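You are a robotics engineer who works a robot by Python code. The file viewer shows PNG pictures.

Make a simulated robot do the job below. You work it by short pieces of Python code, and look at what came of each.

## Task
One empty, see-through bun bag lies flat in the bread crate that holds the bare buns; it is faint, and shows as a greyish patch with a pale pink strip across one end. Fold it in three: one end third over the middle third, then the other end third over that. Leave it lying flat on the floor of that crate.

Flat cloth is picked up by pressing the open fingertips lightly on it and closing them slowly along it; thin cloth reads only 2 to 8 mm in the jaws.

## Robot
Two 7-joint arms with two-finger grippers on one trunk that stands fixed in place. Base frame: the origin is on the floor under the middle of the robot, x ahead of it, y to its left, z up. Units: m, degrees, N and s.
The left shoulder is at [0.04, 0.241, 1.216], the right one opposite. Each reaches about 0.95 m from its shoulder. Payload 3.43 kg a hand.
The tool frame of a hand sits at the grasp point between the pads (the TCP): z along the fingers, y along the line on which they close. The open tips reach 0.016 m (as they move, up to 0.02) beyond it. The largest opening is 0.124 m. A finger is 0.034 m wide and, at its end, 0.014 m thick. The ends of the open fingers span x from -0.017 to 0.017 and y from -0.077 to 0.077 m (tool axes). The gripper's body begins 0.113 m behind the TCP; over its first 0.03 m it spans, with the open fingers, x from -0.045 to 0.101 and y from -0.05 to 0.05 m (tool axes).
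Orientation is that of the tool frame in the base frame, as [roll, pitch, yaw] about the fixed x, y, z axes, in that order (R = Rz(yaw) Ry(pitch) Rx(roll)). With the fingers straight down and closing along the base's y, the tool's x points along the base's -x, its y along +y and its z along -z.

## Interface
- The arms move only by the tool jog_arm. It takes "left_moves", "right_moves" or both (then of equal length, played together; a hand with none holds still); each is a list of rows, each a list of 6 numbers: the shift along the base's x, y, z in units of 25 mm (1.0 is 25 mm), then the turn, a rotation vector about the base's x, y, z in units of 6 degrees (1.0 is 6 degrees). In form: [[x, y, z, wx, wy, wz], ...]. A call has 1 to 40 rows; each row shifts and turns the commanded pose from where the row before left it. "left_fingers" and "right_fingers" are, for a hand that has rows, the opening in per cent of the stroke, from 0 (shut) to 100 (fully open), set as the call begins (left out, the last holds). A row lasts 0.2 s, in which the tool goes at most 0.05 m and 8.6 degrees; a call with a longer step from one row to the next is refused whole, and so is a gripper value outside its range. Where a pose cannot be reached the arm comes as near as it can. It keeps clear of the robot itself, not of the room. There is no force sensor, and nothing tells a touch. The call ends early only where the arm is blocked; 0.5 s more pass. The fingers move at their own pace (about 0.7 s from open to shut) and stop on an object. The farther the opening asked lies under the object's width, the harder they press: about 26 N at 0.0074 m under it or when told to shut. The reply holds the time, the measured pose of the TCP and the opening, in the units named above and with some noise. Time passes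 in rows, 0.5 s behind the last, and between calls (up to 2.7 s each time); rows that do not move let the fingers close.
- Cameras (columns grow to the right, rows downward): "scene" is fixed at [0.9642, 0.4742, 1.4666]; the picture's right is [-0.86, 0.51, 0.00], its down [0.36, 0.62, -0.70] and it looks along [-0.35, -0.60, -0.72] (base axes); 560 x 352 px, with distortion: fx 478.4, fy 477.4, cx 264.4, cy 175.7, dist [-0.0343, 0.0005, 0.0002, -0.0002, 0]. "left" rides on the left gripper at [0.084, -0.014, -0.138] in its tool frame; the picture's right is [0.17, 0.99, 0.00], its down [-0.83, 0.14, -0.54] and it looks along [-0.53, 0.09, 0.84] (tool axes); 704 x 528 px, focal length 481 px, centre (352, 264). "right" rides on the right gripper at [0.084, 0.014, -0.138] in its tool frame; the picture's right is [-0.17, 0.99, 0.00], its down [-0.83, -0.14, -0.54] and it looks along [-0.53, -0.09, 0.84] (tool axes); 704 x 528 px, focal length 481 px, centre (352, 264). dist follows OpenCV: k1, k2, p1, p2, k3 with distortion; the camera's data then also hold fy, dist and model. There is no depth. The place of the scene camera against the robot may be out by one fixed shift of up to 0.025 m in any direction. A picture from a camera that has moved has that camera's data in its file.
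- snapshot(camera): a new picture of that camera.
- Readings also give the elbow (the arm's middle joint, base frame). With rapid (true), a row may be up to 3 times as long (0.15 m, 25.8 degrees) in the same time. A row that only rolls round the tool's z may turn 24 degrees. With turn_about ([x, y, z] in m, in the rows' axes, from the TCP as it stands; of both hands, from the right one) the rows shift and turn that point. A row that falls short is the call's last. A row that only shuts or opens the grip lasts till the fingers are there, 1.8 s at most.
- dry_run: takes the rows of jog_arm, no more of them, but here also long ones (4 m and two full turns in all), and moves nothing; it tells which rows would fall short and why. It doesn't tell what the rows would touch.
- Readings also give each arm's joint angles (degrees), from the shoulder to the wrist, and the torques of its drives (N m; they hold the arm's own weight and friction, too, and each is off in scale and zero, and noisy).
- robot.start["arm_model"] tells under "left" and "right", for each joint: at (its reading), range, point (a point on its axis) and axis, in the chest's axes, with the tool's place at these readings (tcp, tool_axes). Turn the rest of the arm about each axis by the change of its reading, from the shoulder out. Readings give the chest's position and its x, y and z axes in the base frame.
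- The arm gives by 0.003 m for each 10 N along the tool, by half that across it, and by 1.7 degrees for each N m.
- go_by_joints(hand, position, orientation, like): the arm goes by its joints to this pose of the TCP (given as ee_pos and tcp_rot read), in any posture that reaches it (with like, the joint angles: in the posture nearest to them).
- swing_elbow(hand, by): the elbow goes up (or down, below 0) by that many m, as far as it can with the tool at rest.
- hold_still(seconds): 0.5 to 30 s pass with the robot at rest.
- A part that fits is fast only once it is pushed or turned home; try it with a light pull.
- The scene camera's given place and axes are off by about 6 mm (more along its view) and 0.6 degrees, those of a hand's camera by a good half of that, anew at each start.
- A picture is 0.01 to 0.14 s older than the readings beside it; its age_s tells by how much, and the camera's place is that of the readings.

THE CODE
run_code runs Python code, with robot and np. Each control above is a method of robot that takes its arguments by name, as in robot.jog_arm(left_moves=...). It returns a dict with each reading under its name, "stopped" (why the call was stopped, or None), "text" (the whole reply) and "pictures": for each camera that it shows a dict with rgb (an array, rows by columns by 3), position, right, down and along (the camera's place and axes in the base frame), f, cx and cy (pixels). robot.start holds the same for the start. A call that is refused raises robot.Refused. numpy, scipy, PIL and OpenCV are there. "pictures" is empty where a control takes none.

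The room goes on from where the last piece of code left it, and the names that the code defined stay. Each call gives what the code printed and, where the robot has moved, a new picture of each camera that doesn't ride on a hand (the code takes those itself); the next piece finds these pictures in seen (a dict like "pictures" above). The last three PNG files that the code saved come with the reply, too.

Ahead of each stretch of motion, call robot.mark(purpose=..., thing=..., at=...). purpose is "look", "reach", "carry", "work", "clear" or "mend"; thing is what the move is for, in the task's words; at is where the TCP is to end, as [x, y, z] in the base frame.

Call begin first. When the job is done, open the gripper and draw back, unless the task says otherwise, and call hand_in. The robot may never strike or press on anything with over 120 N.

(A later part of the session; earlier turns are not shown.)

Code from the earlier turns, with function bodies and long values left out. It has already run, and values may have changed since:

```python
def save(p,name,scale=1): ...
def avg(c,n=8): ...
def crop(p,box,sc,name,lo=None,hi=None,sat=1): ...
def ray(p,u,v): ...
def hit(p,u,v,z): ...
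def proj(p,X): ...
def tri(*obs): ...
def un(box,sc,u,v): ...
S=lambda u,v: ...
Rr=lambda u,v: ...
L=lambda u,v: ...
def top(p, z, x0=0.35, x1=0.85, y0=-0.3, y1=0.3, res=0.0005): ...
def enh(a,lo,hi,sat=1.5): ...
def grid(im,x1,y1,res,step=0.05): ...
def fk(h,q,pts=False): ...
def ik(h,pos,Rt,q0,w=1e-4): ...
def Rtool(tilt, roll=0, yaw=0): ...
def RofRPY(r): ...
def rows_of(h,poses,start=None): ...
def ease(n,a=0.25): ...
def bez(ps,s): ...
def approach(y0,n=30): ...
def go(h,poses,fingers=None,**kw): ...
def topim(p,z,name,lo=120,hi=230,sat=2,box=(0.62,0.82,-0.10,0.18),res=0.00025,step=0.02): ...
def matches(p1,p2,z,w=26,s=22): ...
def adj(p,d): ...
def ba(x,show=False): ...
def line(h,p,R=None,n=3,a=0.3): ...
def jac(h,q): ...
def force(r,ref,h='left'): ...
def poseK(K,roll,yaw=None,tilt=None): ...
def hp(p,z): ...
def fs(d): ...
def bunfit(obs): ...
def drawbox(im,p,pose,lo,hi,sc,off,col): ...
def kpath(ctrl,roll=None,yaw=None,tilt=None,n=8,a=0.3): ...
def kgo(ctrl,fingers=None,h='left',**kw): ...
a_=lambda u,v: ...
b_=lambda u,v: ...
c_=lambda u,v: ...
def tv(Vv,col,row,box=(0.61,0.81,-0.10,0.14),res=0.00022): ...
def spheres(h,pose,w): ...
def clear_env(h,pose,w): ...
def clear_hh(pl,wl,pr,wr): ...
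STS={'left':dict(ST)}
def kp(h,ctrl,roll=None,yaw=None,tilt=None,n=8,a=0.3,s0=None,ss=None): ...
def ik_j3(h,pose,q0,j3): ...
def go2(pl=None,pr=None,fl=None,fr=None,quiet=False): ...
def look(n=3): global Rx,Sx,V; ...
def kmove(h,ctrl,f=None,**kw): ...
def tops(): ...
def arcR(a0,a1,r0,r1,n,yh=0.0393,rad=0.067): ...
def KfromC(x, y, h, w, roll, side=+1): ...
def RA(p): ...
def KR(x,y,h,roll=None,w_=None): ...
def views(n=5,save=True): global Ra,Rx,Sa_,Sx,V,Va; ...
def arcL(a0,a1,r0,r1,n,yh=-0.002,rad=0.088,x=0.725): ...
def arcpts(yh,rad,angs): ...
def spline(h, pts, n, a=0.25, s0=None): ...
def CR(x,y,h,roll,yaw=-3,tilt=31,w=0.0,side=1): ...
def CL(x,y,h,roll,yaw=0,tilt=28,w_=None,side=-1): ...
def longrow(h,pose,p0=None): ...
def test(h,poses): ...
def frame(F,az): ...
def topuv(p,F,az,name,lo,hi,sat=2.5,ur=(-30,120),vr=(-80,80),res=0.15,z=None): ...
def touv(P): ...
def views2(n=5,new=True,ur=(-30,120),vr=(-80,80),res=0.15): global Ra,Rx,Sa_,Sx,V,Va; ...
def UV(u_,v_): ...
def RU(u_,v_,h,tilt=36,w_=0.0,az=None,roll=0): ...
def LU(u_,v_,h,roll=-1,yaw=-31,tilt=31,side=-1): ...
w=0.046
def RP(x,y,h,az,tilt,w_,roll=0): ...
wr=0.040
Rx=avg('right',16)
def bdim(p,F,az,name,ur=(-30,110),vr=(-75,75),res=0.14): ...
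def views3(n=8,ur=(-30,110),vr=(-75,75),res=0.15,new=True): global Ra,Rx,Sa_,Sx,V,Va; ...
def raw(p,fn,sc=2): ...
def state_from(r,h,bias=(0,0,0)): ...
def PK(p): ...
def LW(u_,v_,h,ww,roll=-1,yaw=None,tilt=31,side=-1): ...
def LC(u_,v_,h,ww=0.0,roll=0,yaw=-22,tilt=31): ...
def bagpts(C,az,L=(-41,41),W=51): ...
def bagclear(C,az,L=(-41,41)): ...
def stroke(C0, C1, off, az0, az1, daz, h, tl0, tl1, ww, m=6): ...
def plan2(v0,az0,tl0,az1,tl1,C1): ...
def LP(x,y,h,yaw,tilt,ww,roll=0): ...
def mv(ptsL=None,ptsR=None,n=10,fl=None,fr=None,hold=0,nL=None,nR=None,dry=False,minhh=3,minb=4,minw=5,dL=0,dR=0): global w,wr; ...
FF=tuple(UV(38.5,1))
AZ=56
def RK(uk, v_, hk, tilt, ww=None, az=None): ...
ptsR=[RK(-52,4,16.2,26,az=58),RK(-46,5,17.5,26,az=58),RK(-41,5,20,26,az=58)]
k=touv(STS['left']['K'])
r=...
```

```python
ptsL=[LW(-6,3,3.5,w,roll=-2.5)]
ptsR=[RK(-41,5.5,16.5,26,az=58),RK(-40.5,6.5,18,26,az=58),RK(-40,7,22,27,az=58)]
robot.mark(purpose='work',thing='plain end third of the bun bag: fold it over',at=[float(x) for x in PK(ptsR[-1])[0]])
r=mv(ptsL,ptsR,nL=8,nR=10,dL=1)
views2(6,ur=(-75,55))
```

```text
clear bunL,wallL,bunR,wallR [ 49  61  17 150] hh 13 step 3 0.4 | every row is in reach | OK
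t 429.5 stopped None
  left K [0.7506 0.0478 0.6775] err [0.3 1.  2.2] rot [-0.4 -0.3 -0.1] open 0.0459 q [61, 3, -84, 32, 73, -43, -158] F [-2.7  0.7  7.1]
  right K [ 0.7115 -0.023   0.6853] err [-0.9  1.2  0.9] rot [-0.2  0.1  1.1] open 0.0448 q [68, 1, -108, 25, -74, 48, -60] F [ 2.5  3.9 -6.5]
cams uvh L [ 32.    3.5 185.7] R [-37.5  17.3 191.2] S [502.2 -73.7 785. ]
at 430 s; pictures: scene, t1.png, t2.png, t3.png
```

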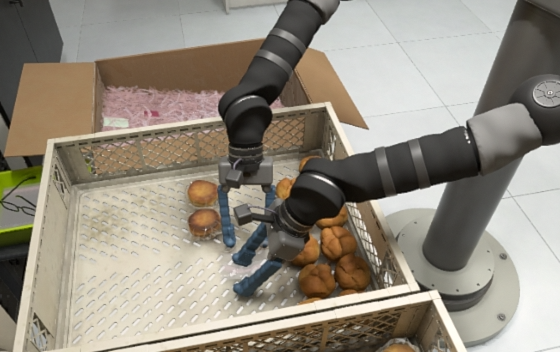

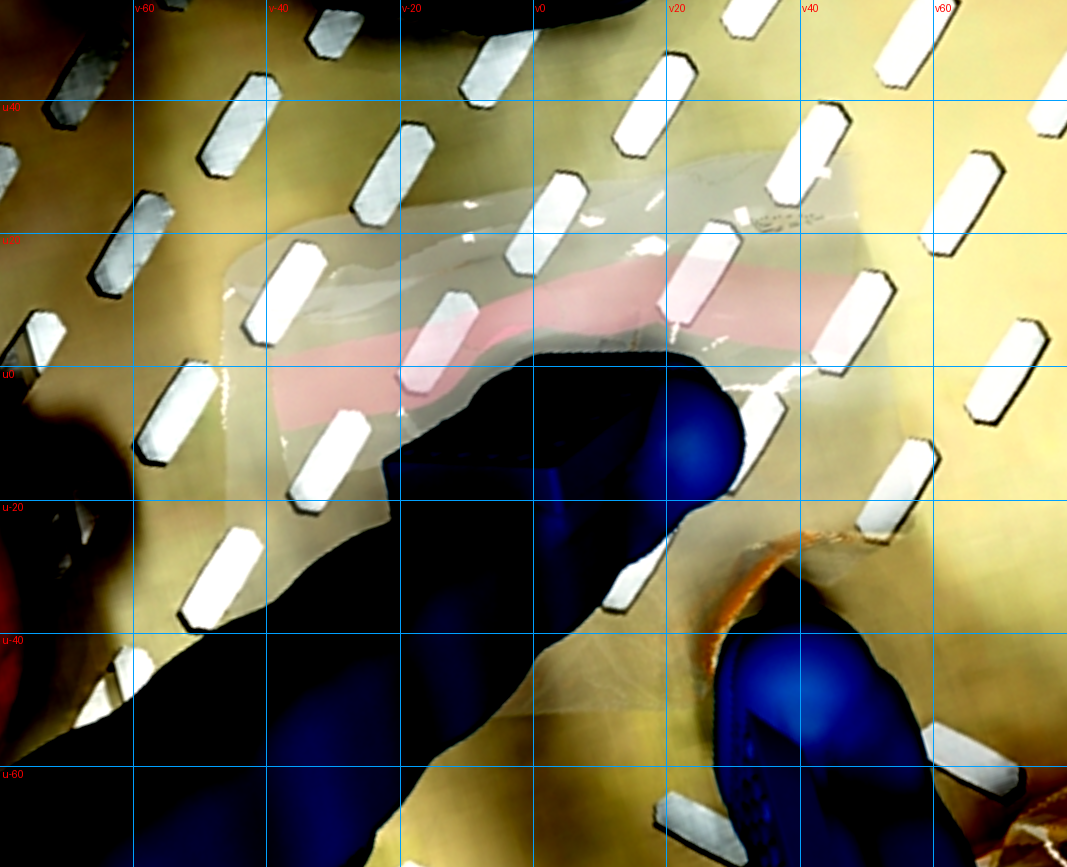

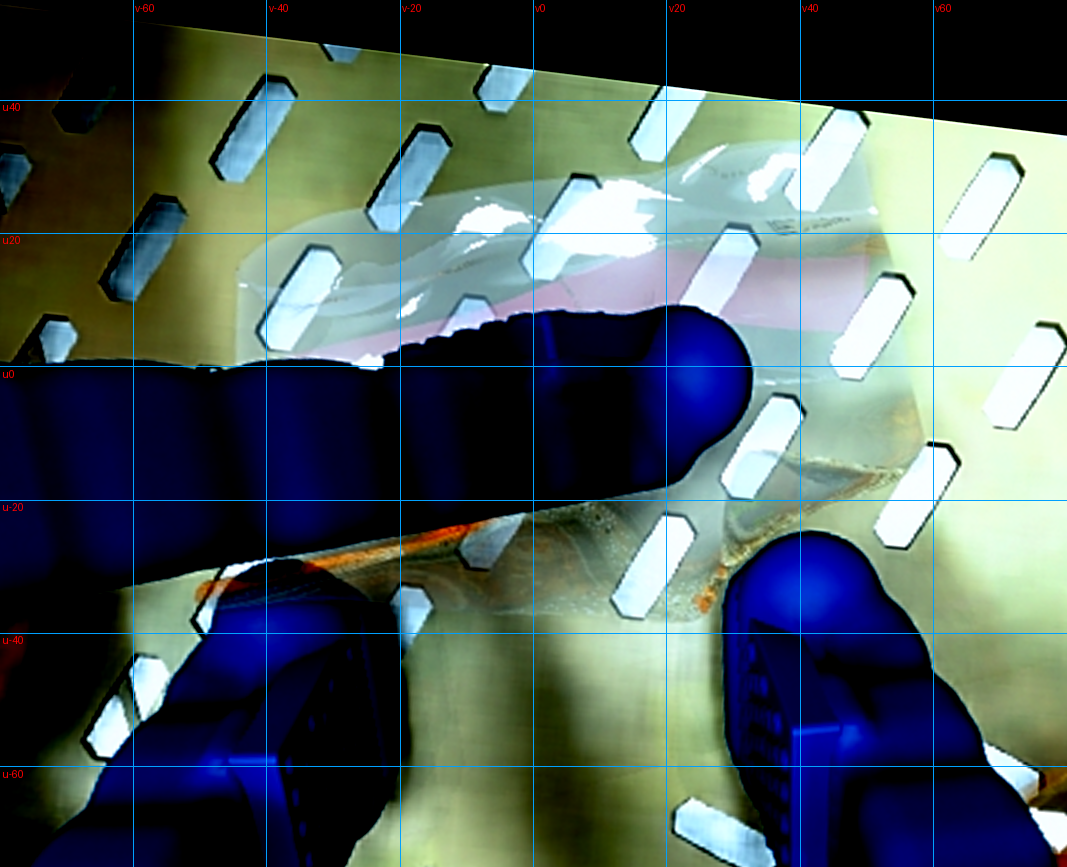

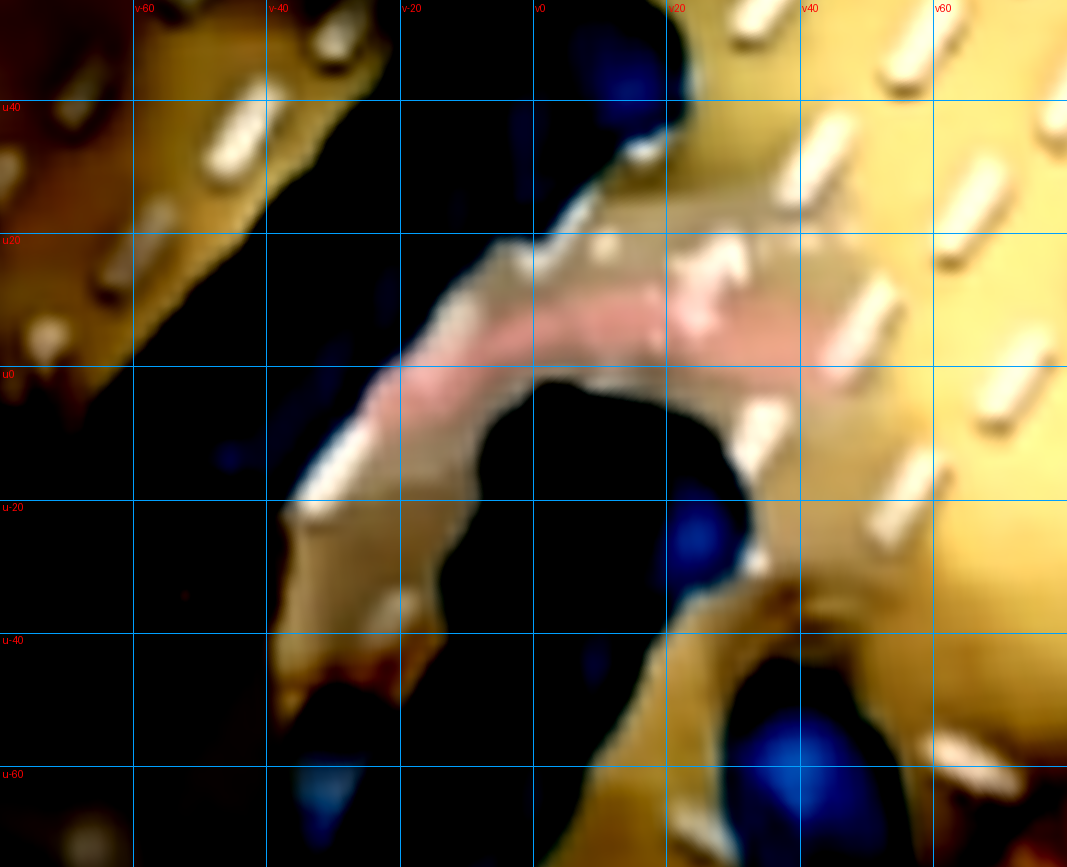

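```python
robot.mark(purpose='work',thing='plain end third of the bun bag: fold it over',at=[float(x) for x in PK(RK(-28,2,30,29,0.016,az=58))[0]])
r=mv(None,[RK(-45,4,20,27,0.016,az=58)],n=3,fr=13)
if r: r=mv(None,[RK(-38,3,22,27,az=58),RK(-32,2,27,28,az=58),RK(-28,2,30,29,az=58)],n=7,minhh=1)
views2(6,ur=(-75,55))
```

```text
clear bunL,wallL,bunR,wallR [ 49  75  18 147] hh 14 step 3 0.0 | every row is in reach | OK
t 430.7 stopped None
  left K [0.7505 0.0478 0.6775] err [0.2 1.  2.2] rot [-0.4 -0.3 -0.1] open 0.0459 q [61, 3, -84, 32, 73, -43, -158] F [-1.7  0.4  6.3]
  right K [ 0.7071 -0.0262  0.682 ] err [0.1 0.5 1.3] rot [0.  0.4 1. ] open 0.0161 q [68, 2, -109, 28, -74, 47, -57] F [ 2.6  3.4 -4.6]
clear bunL,wallL,bunR,wallR [ 49  75  29 147] hh -3 step 4 0.6 | every row is in reach | NOT MOVED
cams uvh L [ 32.1   3.4 185.7] R [-43.5  15.1 189.5] S [502.2 -73.7 785. ]
at 431 s; pictures: scene, t1.png, t2.png, t3.png
```

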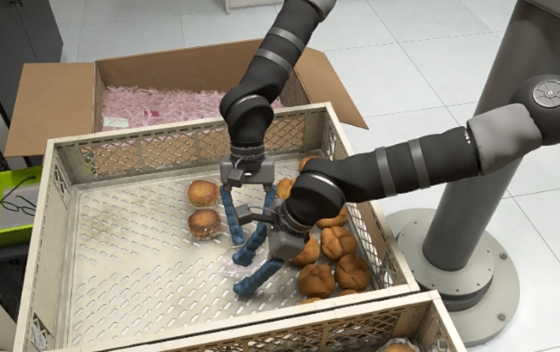

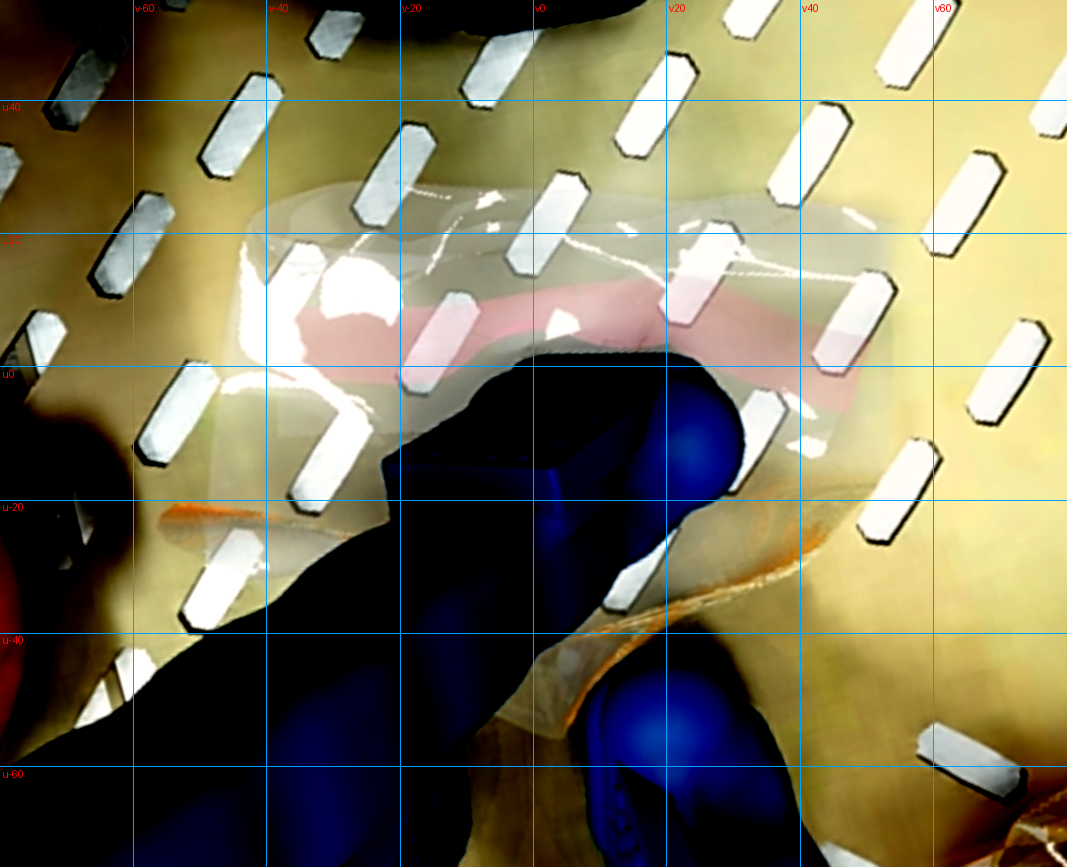

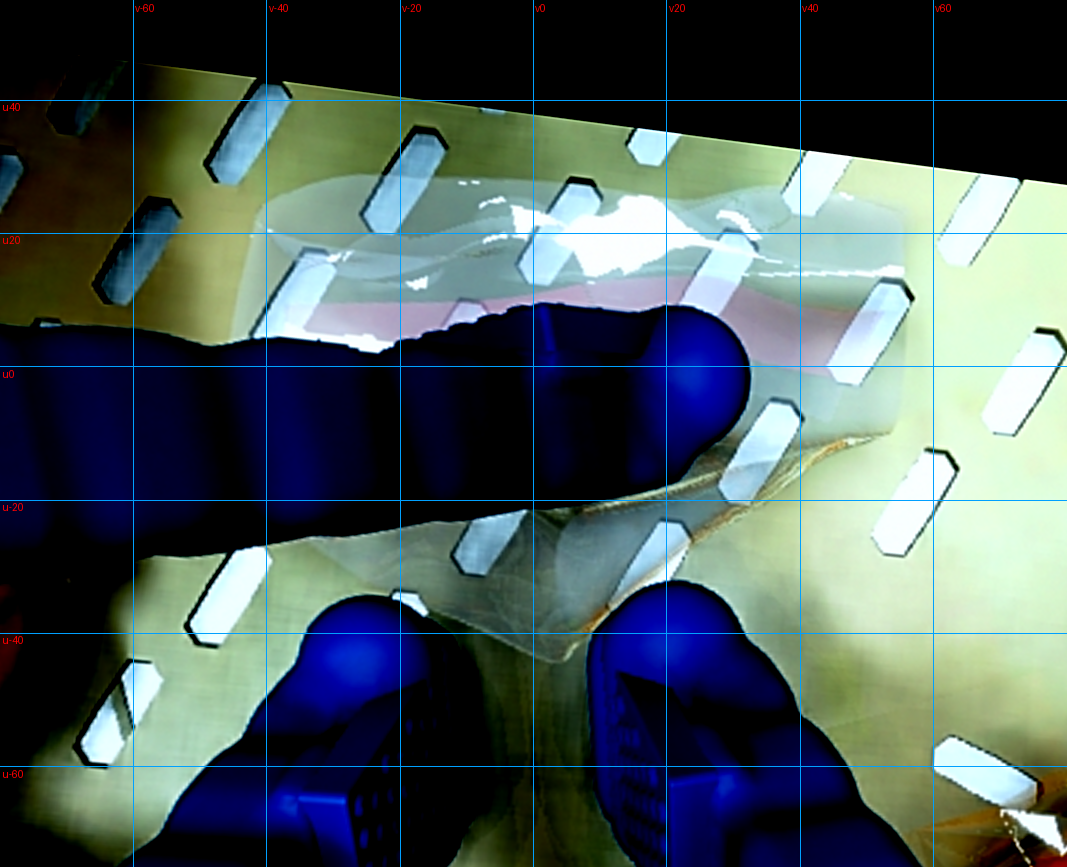

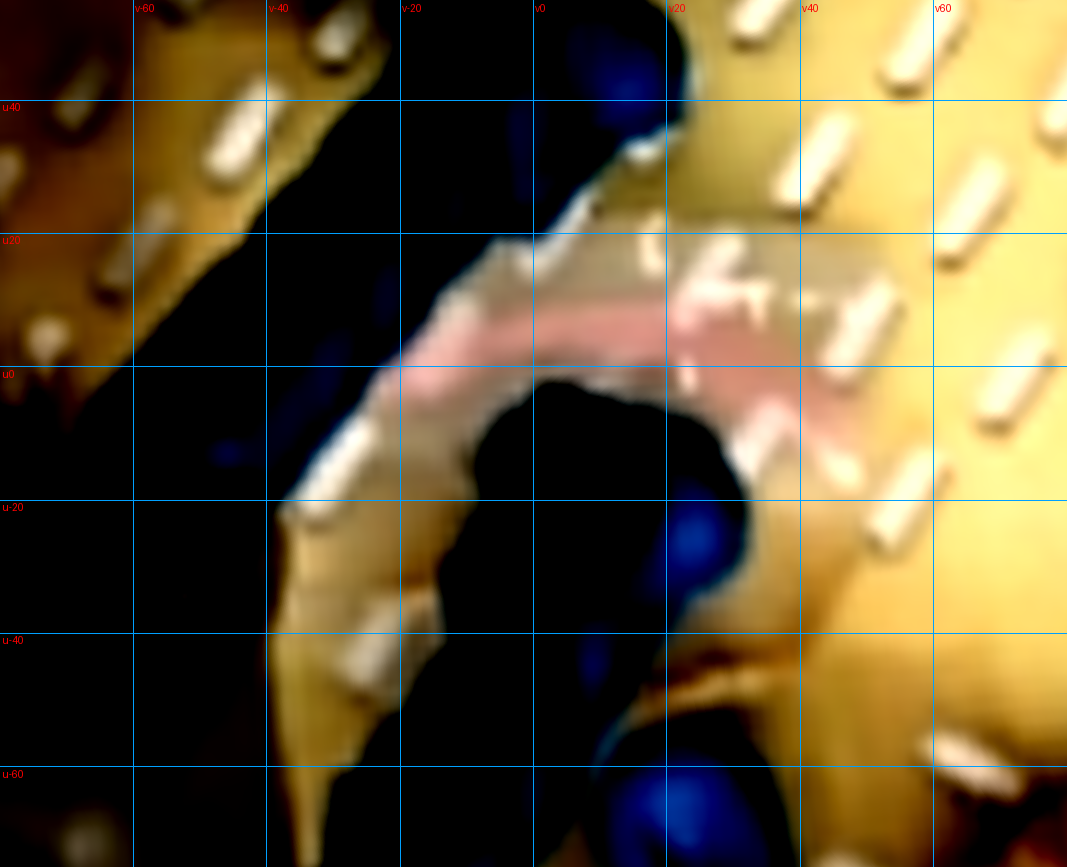

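```python
ptsR=[RK(-52,9,18,27,az=57),RK(-52,19,17.5,27,az=56),RK(-44,22,18.5,27,az=55),RK(-36,22,24,28,az=55),RK(-29,22,29,29,az=55)]
robot.mark(purpose='mend',thing='plain end third of the bun bag: push its lagging middle up',at=[float(x) for x in PK(ptsR[-1])[0]])
r=mv(None,ptsR,n=14,minhh=1)
views2(6,ur=(-75,55))
```

```text
clear bunL,wallL,bunR,wallR [ 49  75  11 147] hh -1 step 5 0.6 | every row is in reach | NOT MOVED
cams uvh L [ 32.1   3.4 185.7] R [-43.5  15.1 189.5] S [502.2 -73.7 785. ]
at 431 s; pictures: scene, t1.png, t2.png, t3.png
```

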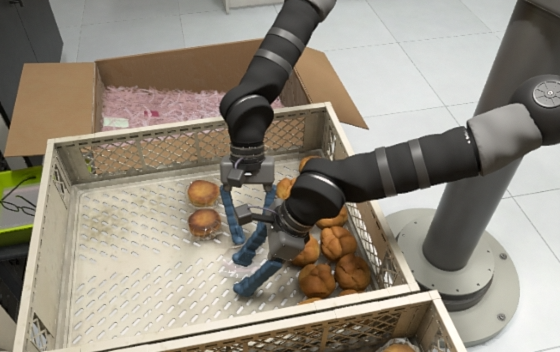

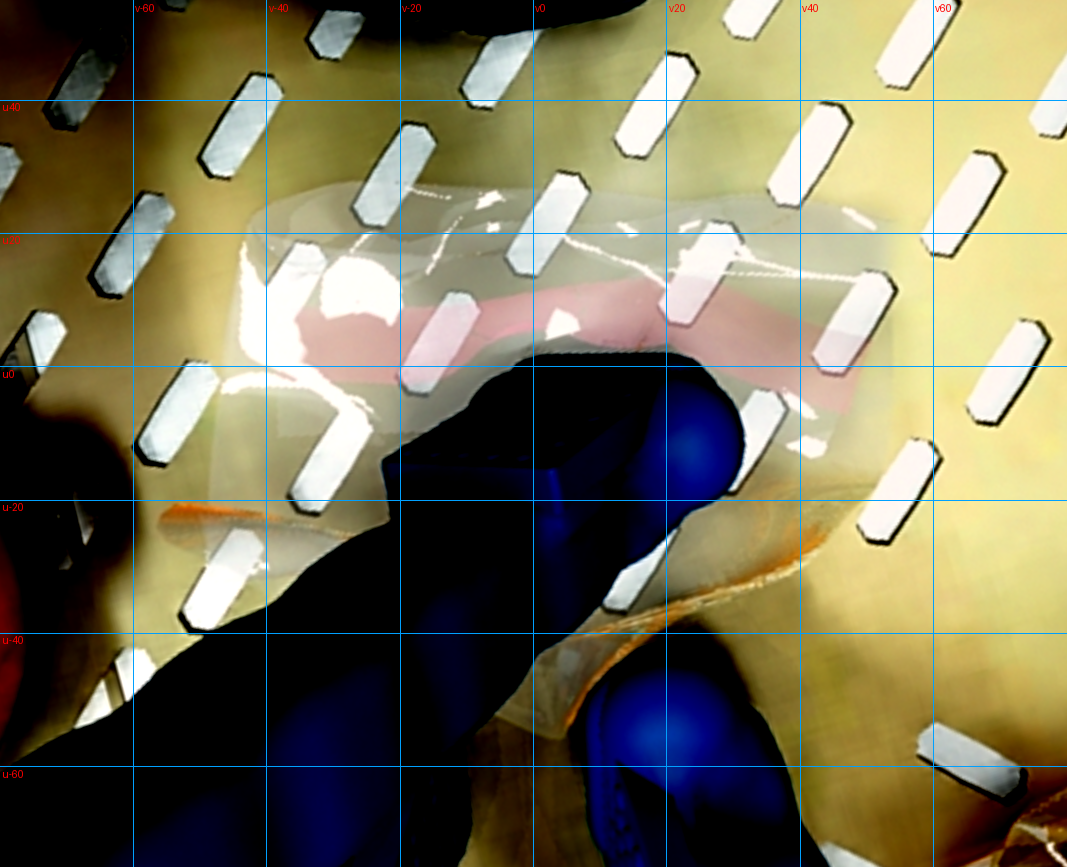

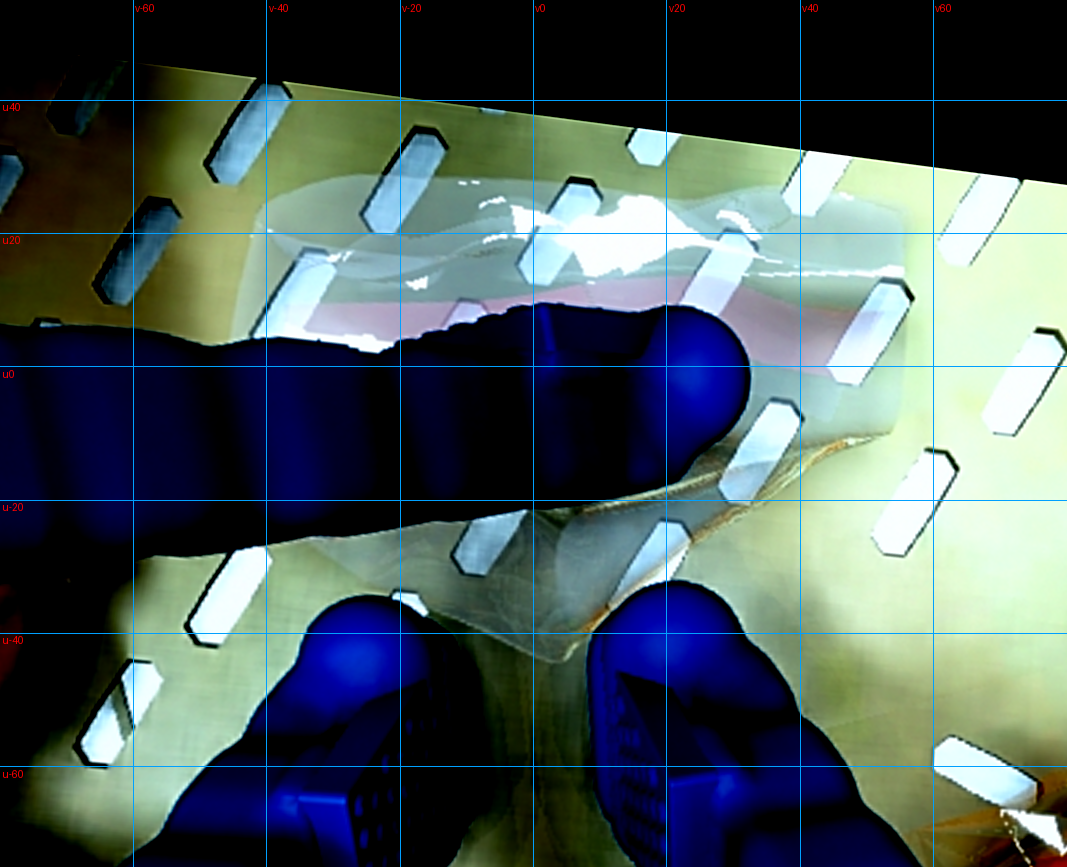

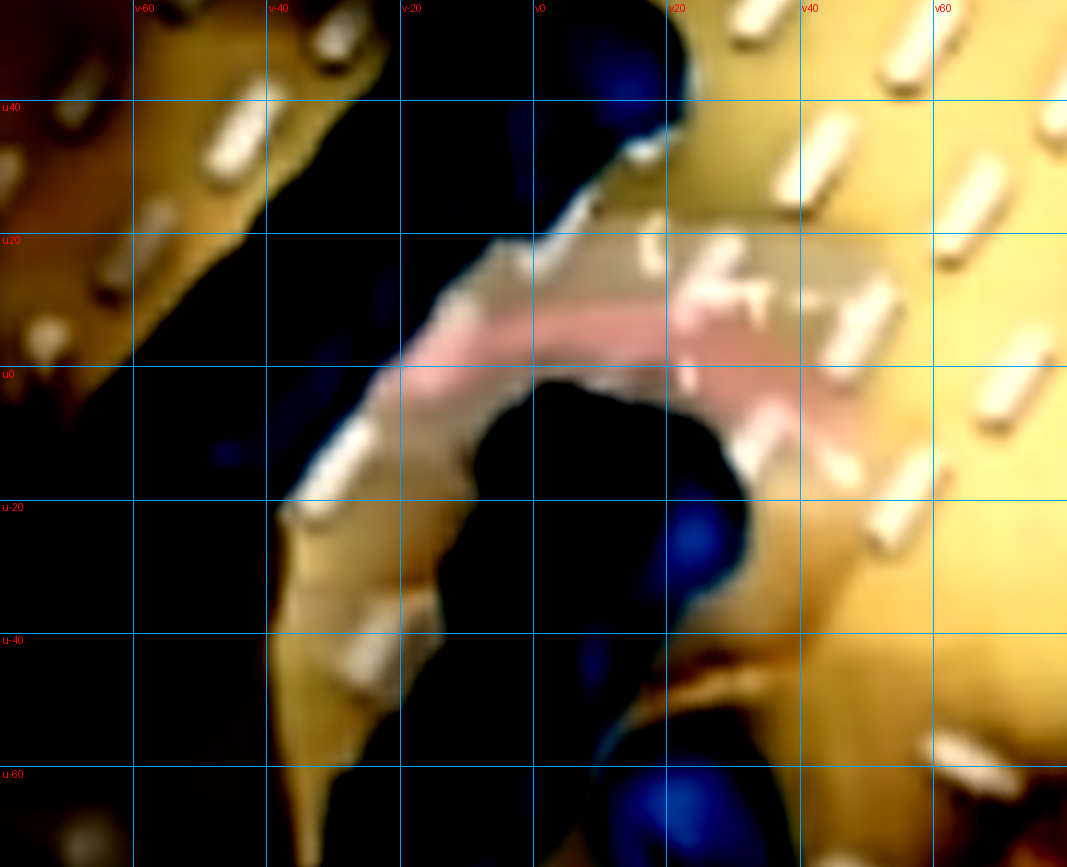

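```python
ptsR=[RK(-52,9,18,27,az=57),RK(-52,19,17.5,27,az=56),RK(-44,22,18.5,27,az=55),RK(-37,22,23,28,az=55),RK(-32,22,27,28,az=55)]
robot.mark(purpose='mend',thing='plain end third of the bun bag: push its lagging middle up',at=[float(x) for x in PK(ptsR[-1])[0]])
r=mv(None,ptsR,n=13,minhh=1)
views2(6,ur=(-75,55))
```

```text
clear bunL,wallL,bunR,wallR [ 49  75  11 147] hh 2 step 5 0.6 | right hand would fall short: row 12 (row 12: the arm is stretched; short by 0.004 m and 0.0 degrees; no clear posture reaches the last pose from here; it does with the tool turned by [7.0, -27.0, -10.0] degrees about the base axes) | NOT MOVED
cams uvh L [ 32.1   3.4 185.7] R [-43.5  15.1 189.5] S [502.2 -73.7 785. ]
at 431 s; pictures: scene, t1.png, t2.png, t3.png
```

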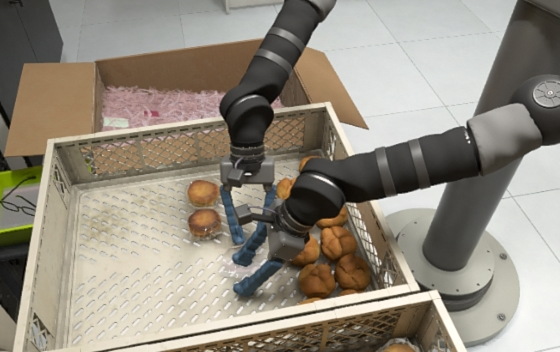

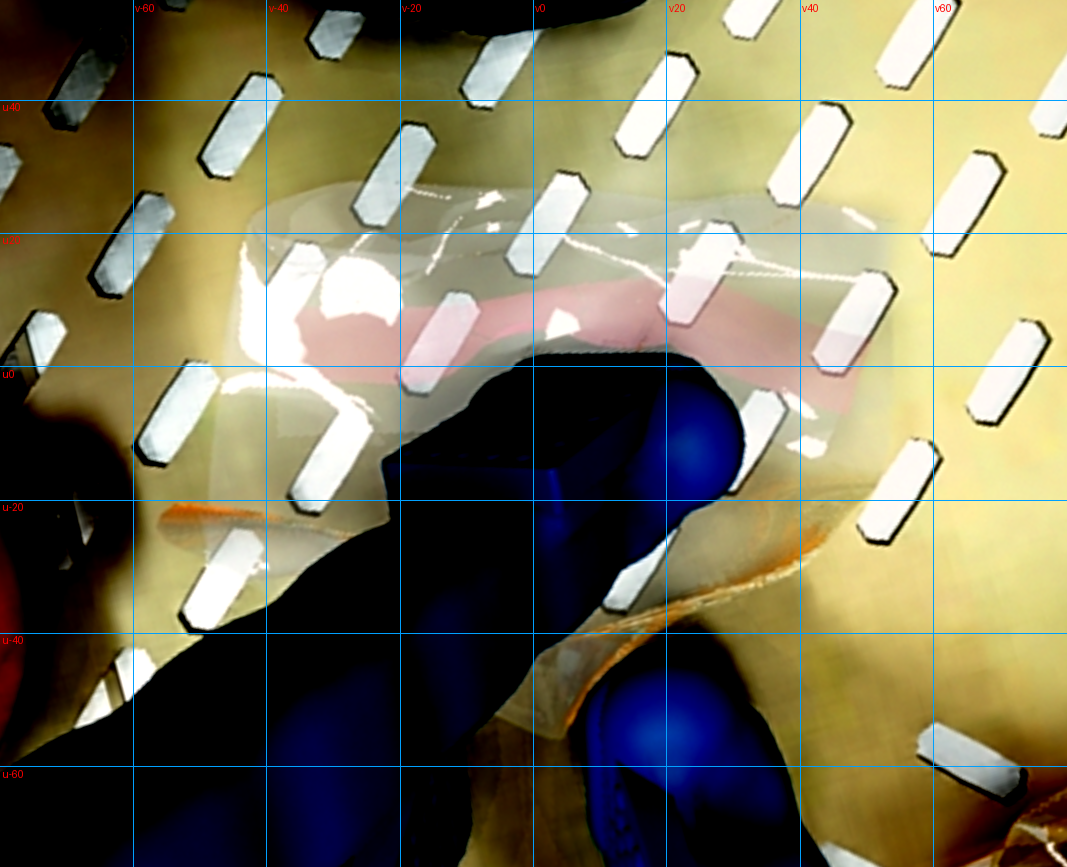

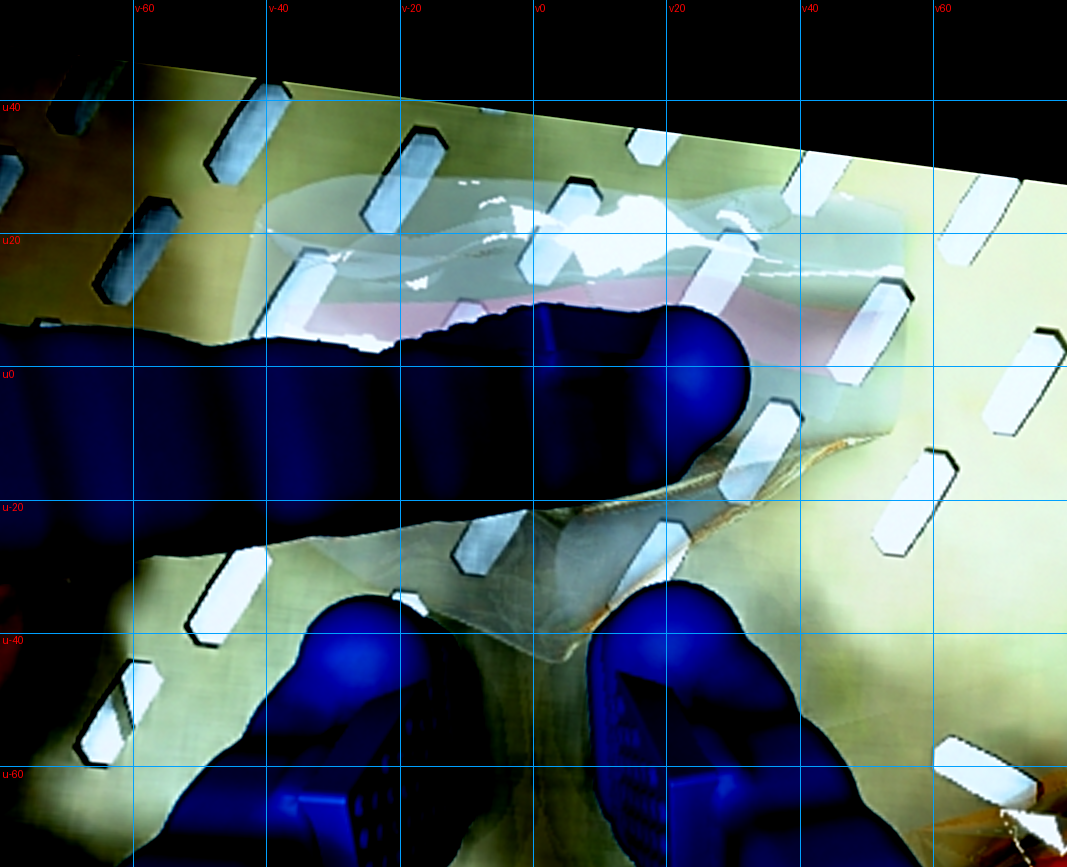

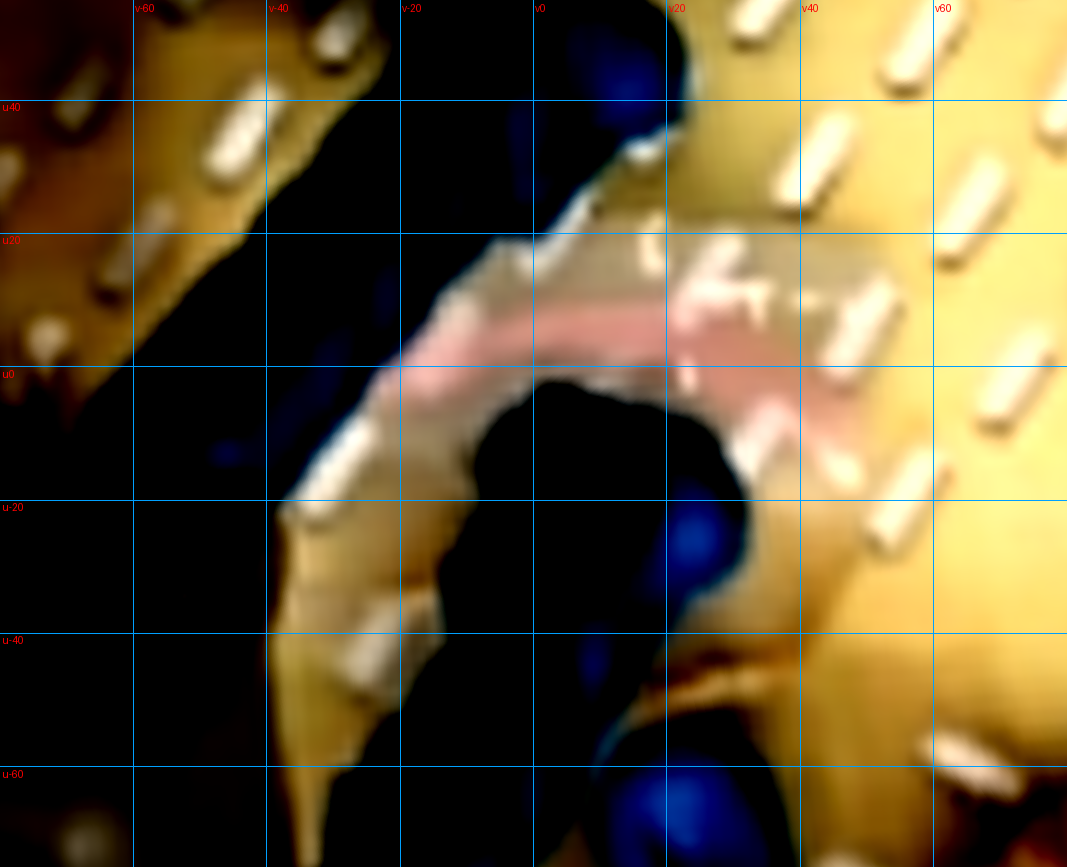

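```python
ptsR=[RK(-52,9,18,27,az=57),RK(-52,19,18,28,az=55),RK(-44,22,19,30,az=54),RK(-37,22,23,32,az=53),RK(-32,22,27,33,az=53)]
robot.mark(purpose='mend',thing='plain end third of the bun bag: push its lagging middle up',at=[float(x) for x in PK(ptsR[-1])[0]])
r=mv(None,ptsR,n=13,minhh=1)
if r: views2(6,ur=(-75,55))
```

```text
clear bunL,wallL,bunR,wallR [ 49  75  11 147] hh 2 step 5 1.2 | every row is in reach | OK
t 433.8 stopped None
  left K [0.7505 0.0479 0.6775] err [0.2 1.1 2.2] rot [-0.4 -0.3 -0.1] open 0.0459 q [61, 3, -84, 32, 73, -43, -158] F [-3.   1.1  6.8]
  right K [ 0.7295 -0.0242  0.6876] err [-0.3  1.   1.6] rot [-0.1 -0.1  1.2] open 0.0161 q [67, 4, -104, 28, -72, 40, -56] F [ 2.6  3.8 -5.1]
cams uvh L [ 32.1   3.4 185.7] R [-50.9  33.8 196.4] S [502.2 -73.7 785. ]
at 434 s; pictures: scene, t1.png, t2.png, t3.png
```

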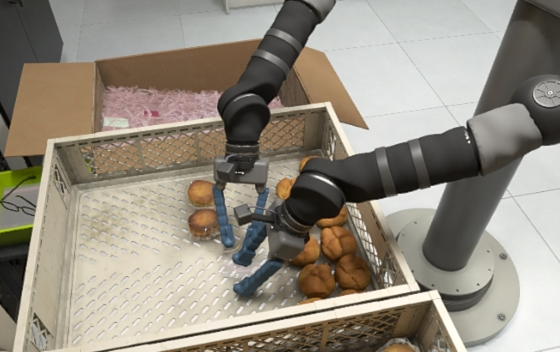

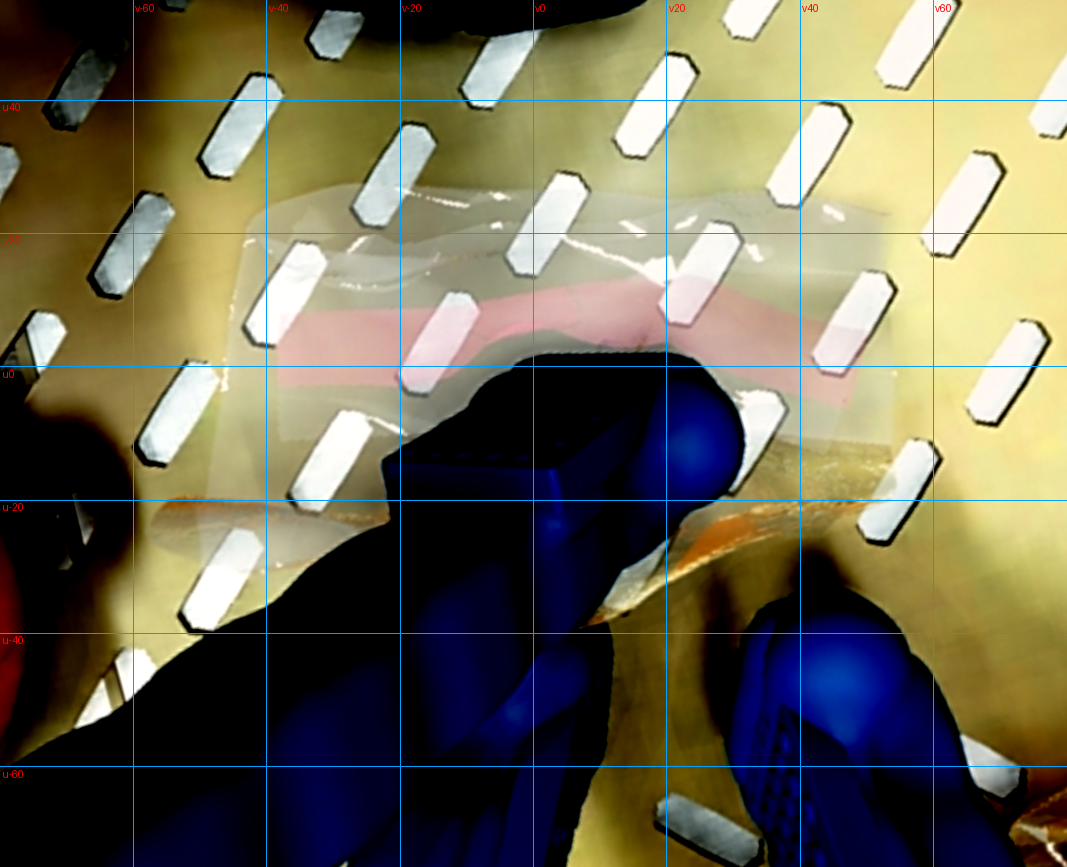

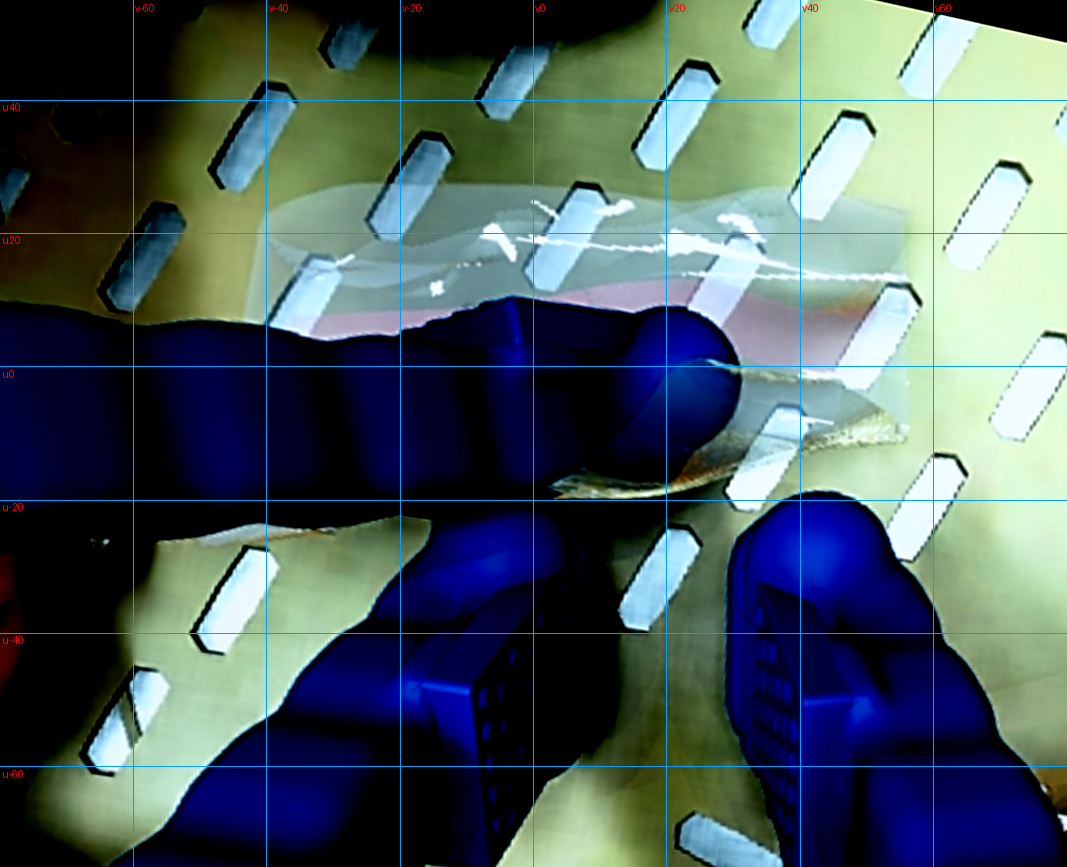

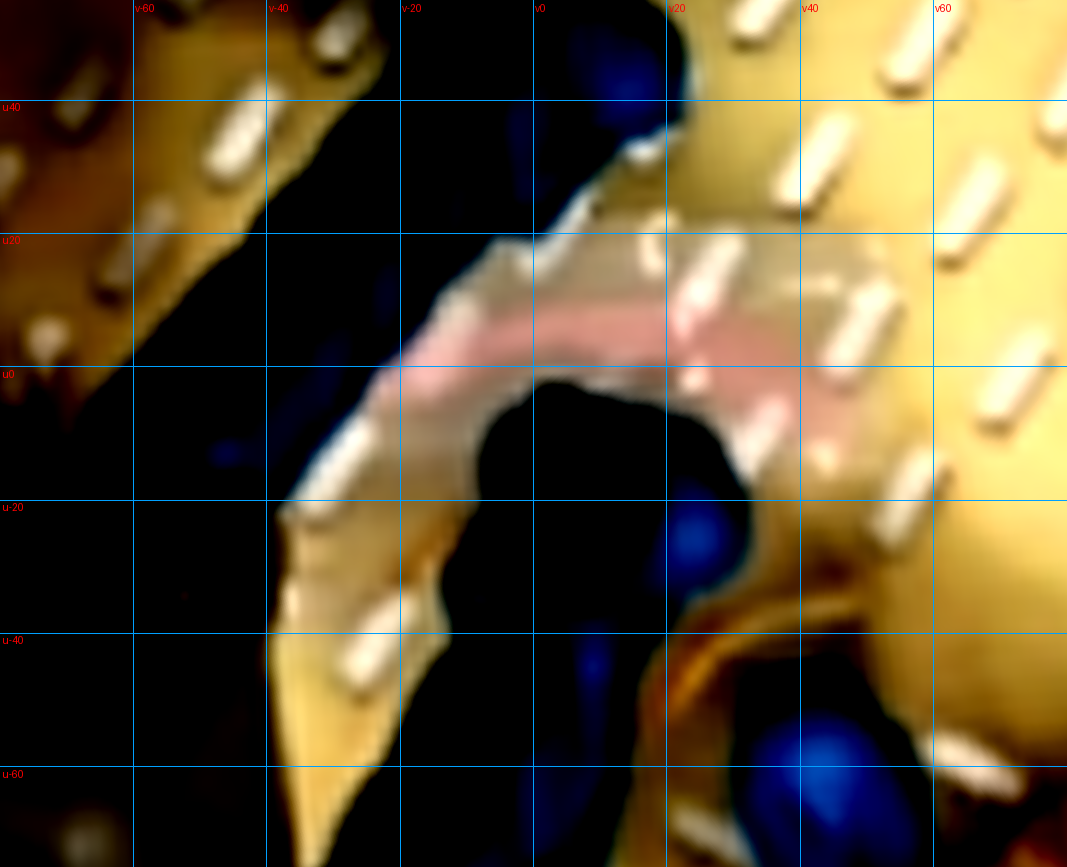

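```python
views3(12,ur=(-65,40),vr=(-70,70),res=0.13)
crop(Rx,(200,40,560,300),4,'t2.png',60,240,1.5)
```

```text
cams uvh L [ 32.1   3.4 185.7] R [-50.9  33.8 196.4] S [502.2 -73.7 785. ]
at 434 s; pictures: t1.png, t3.png, t2.png
```

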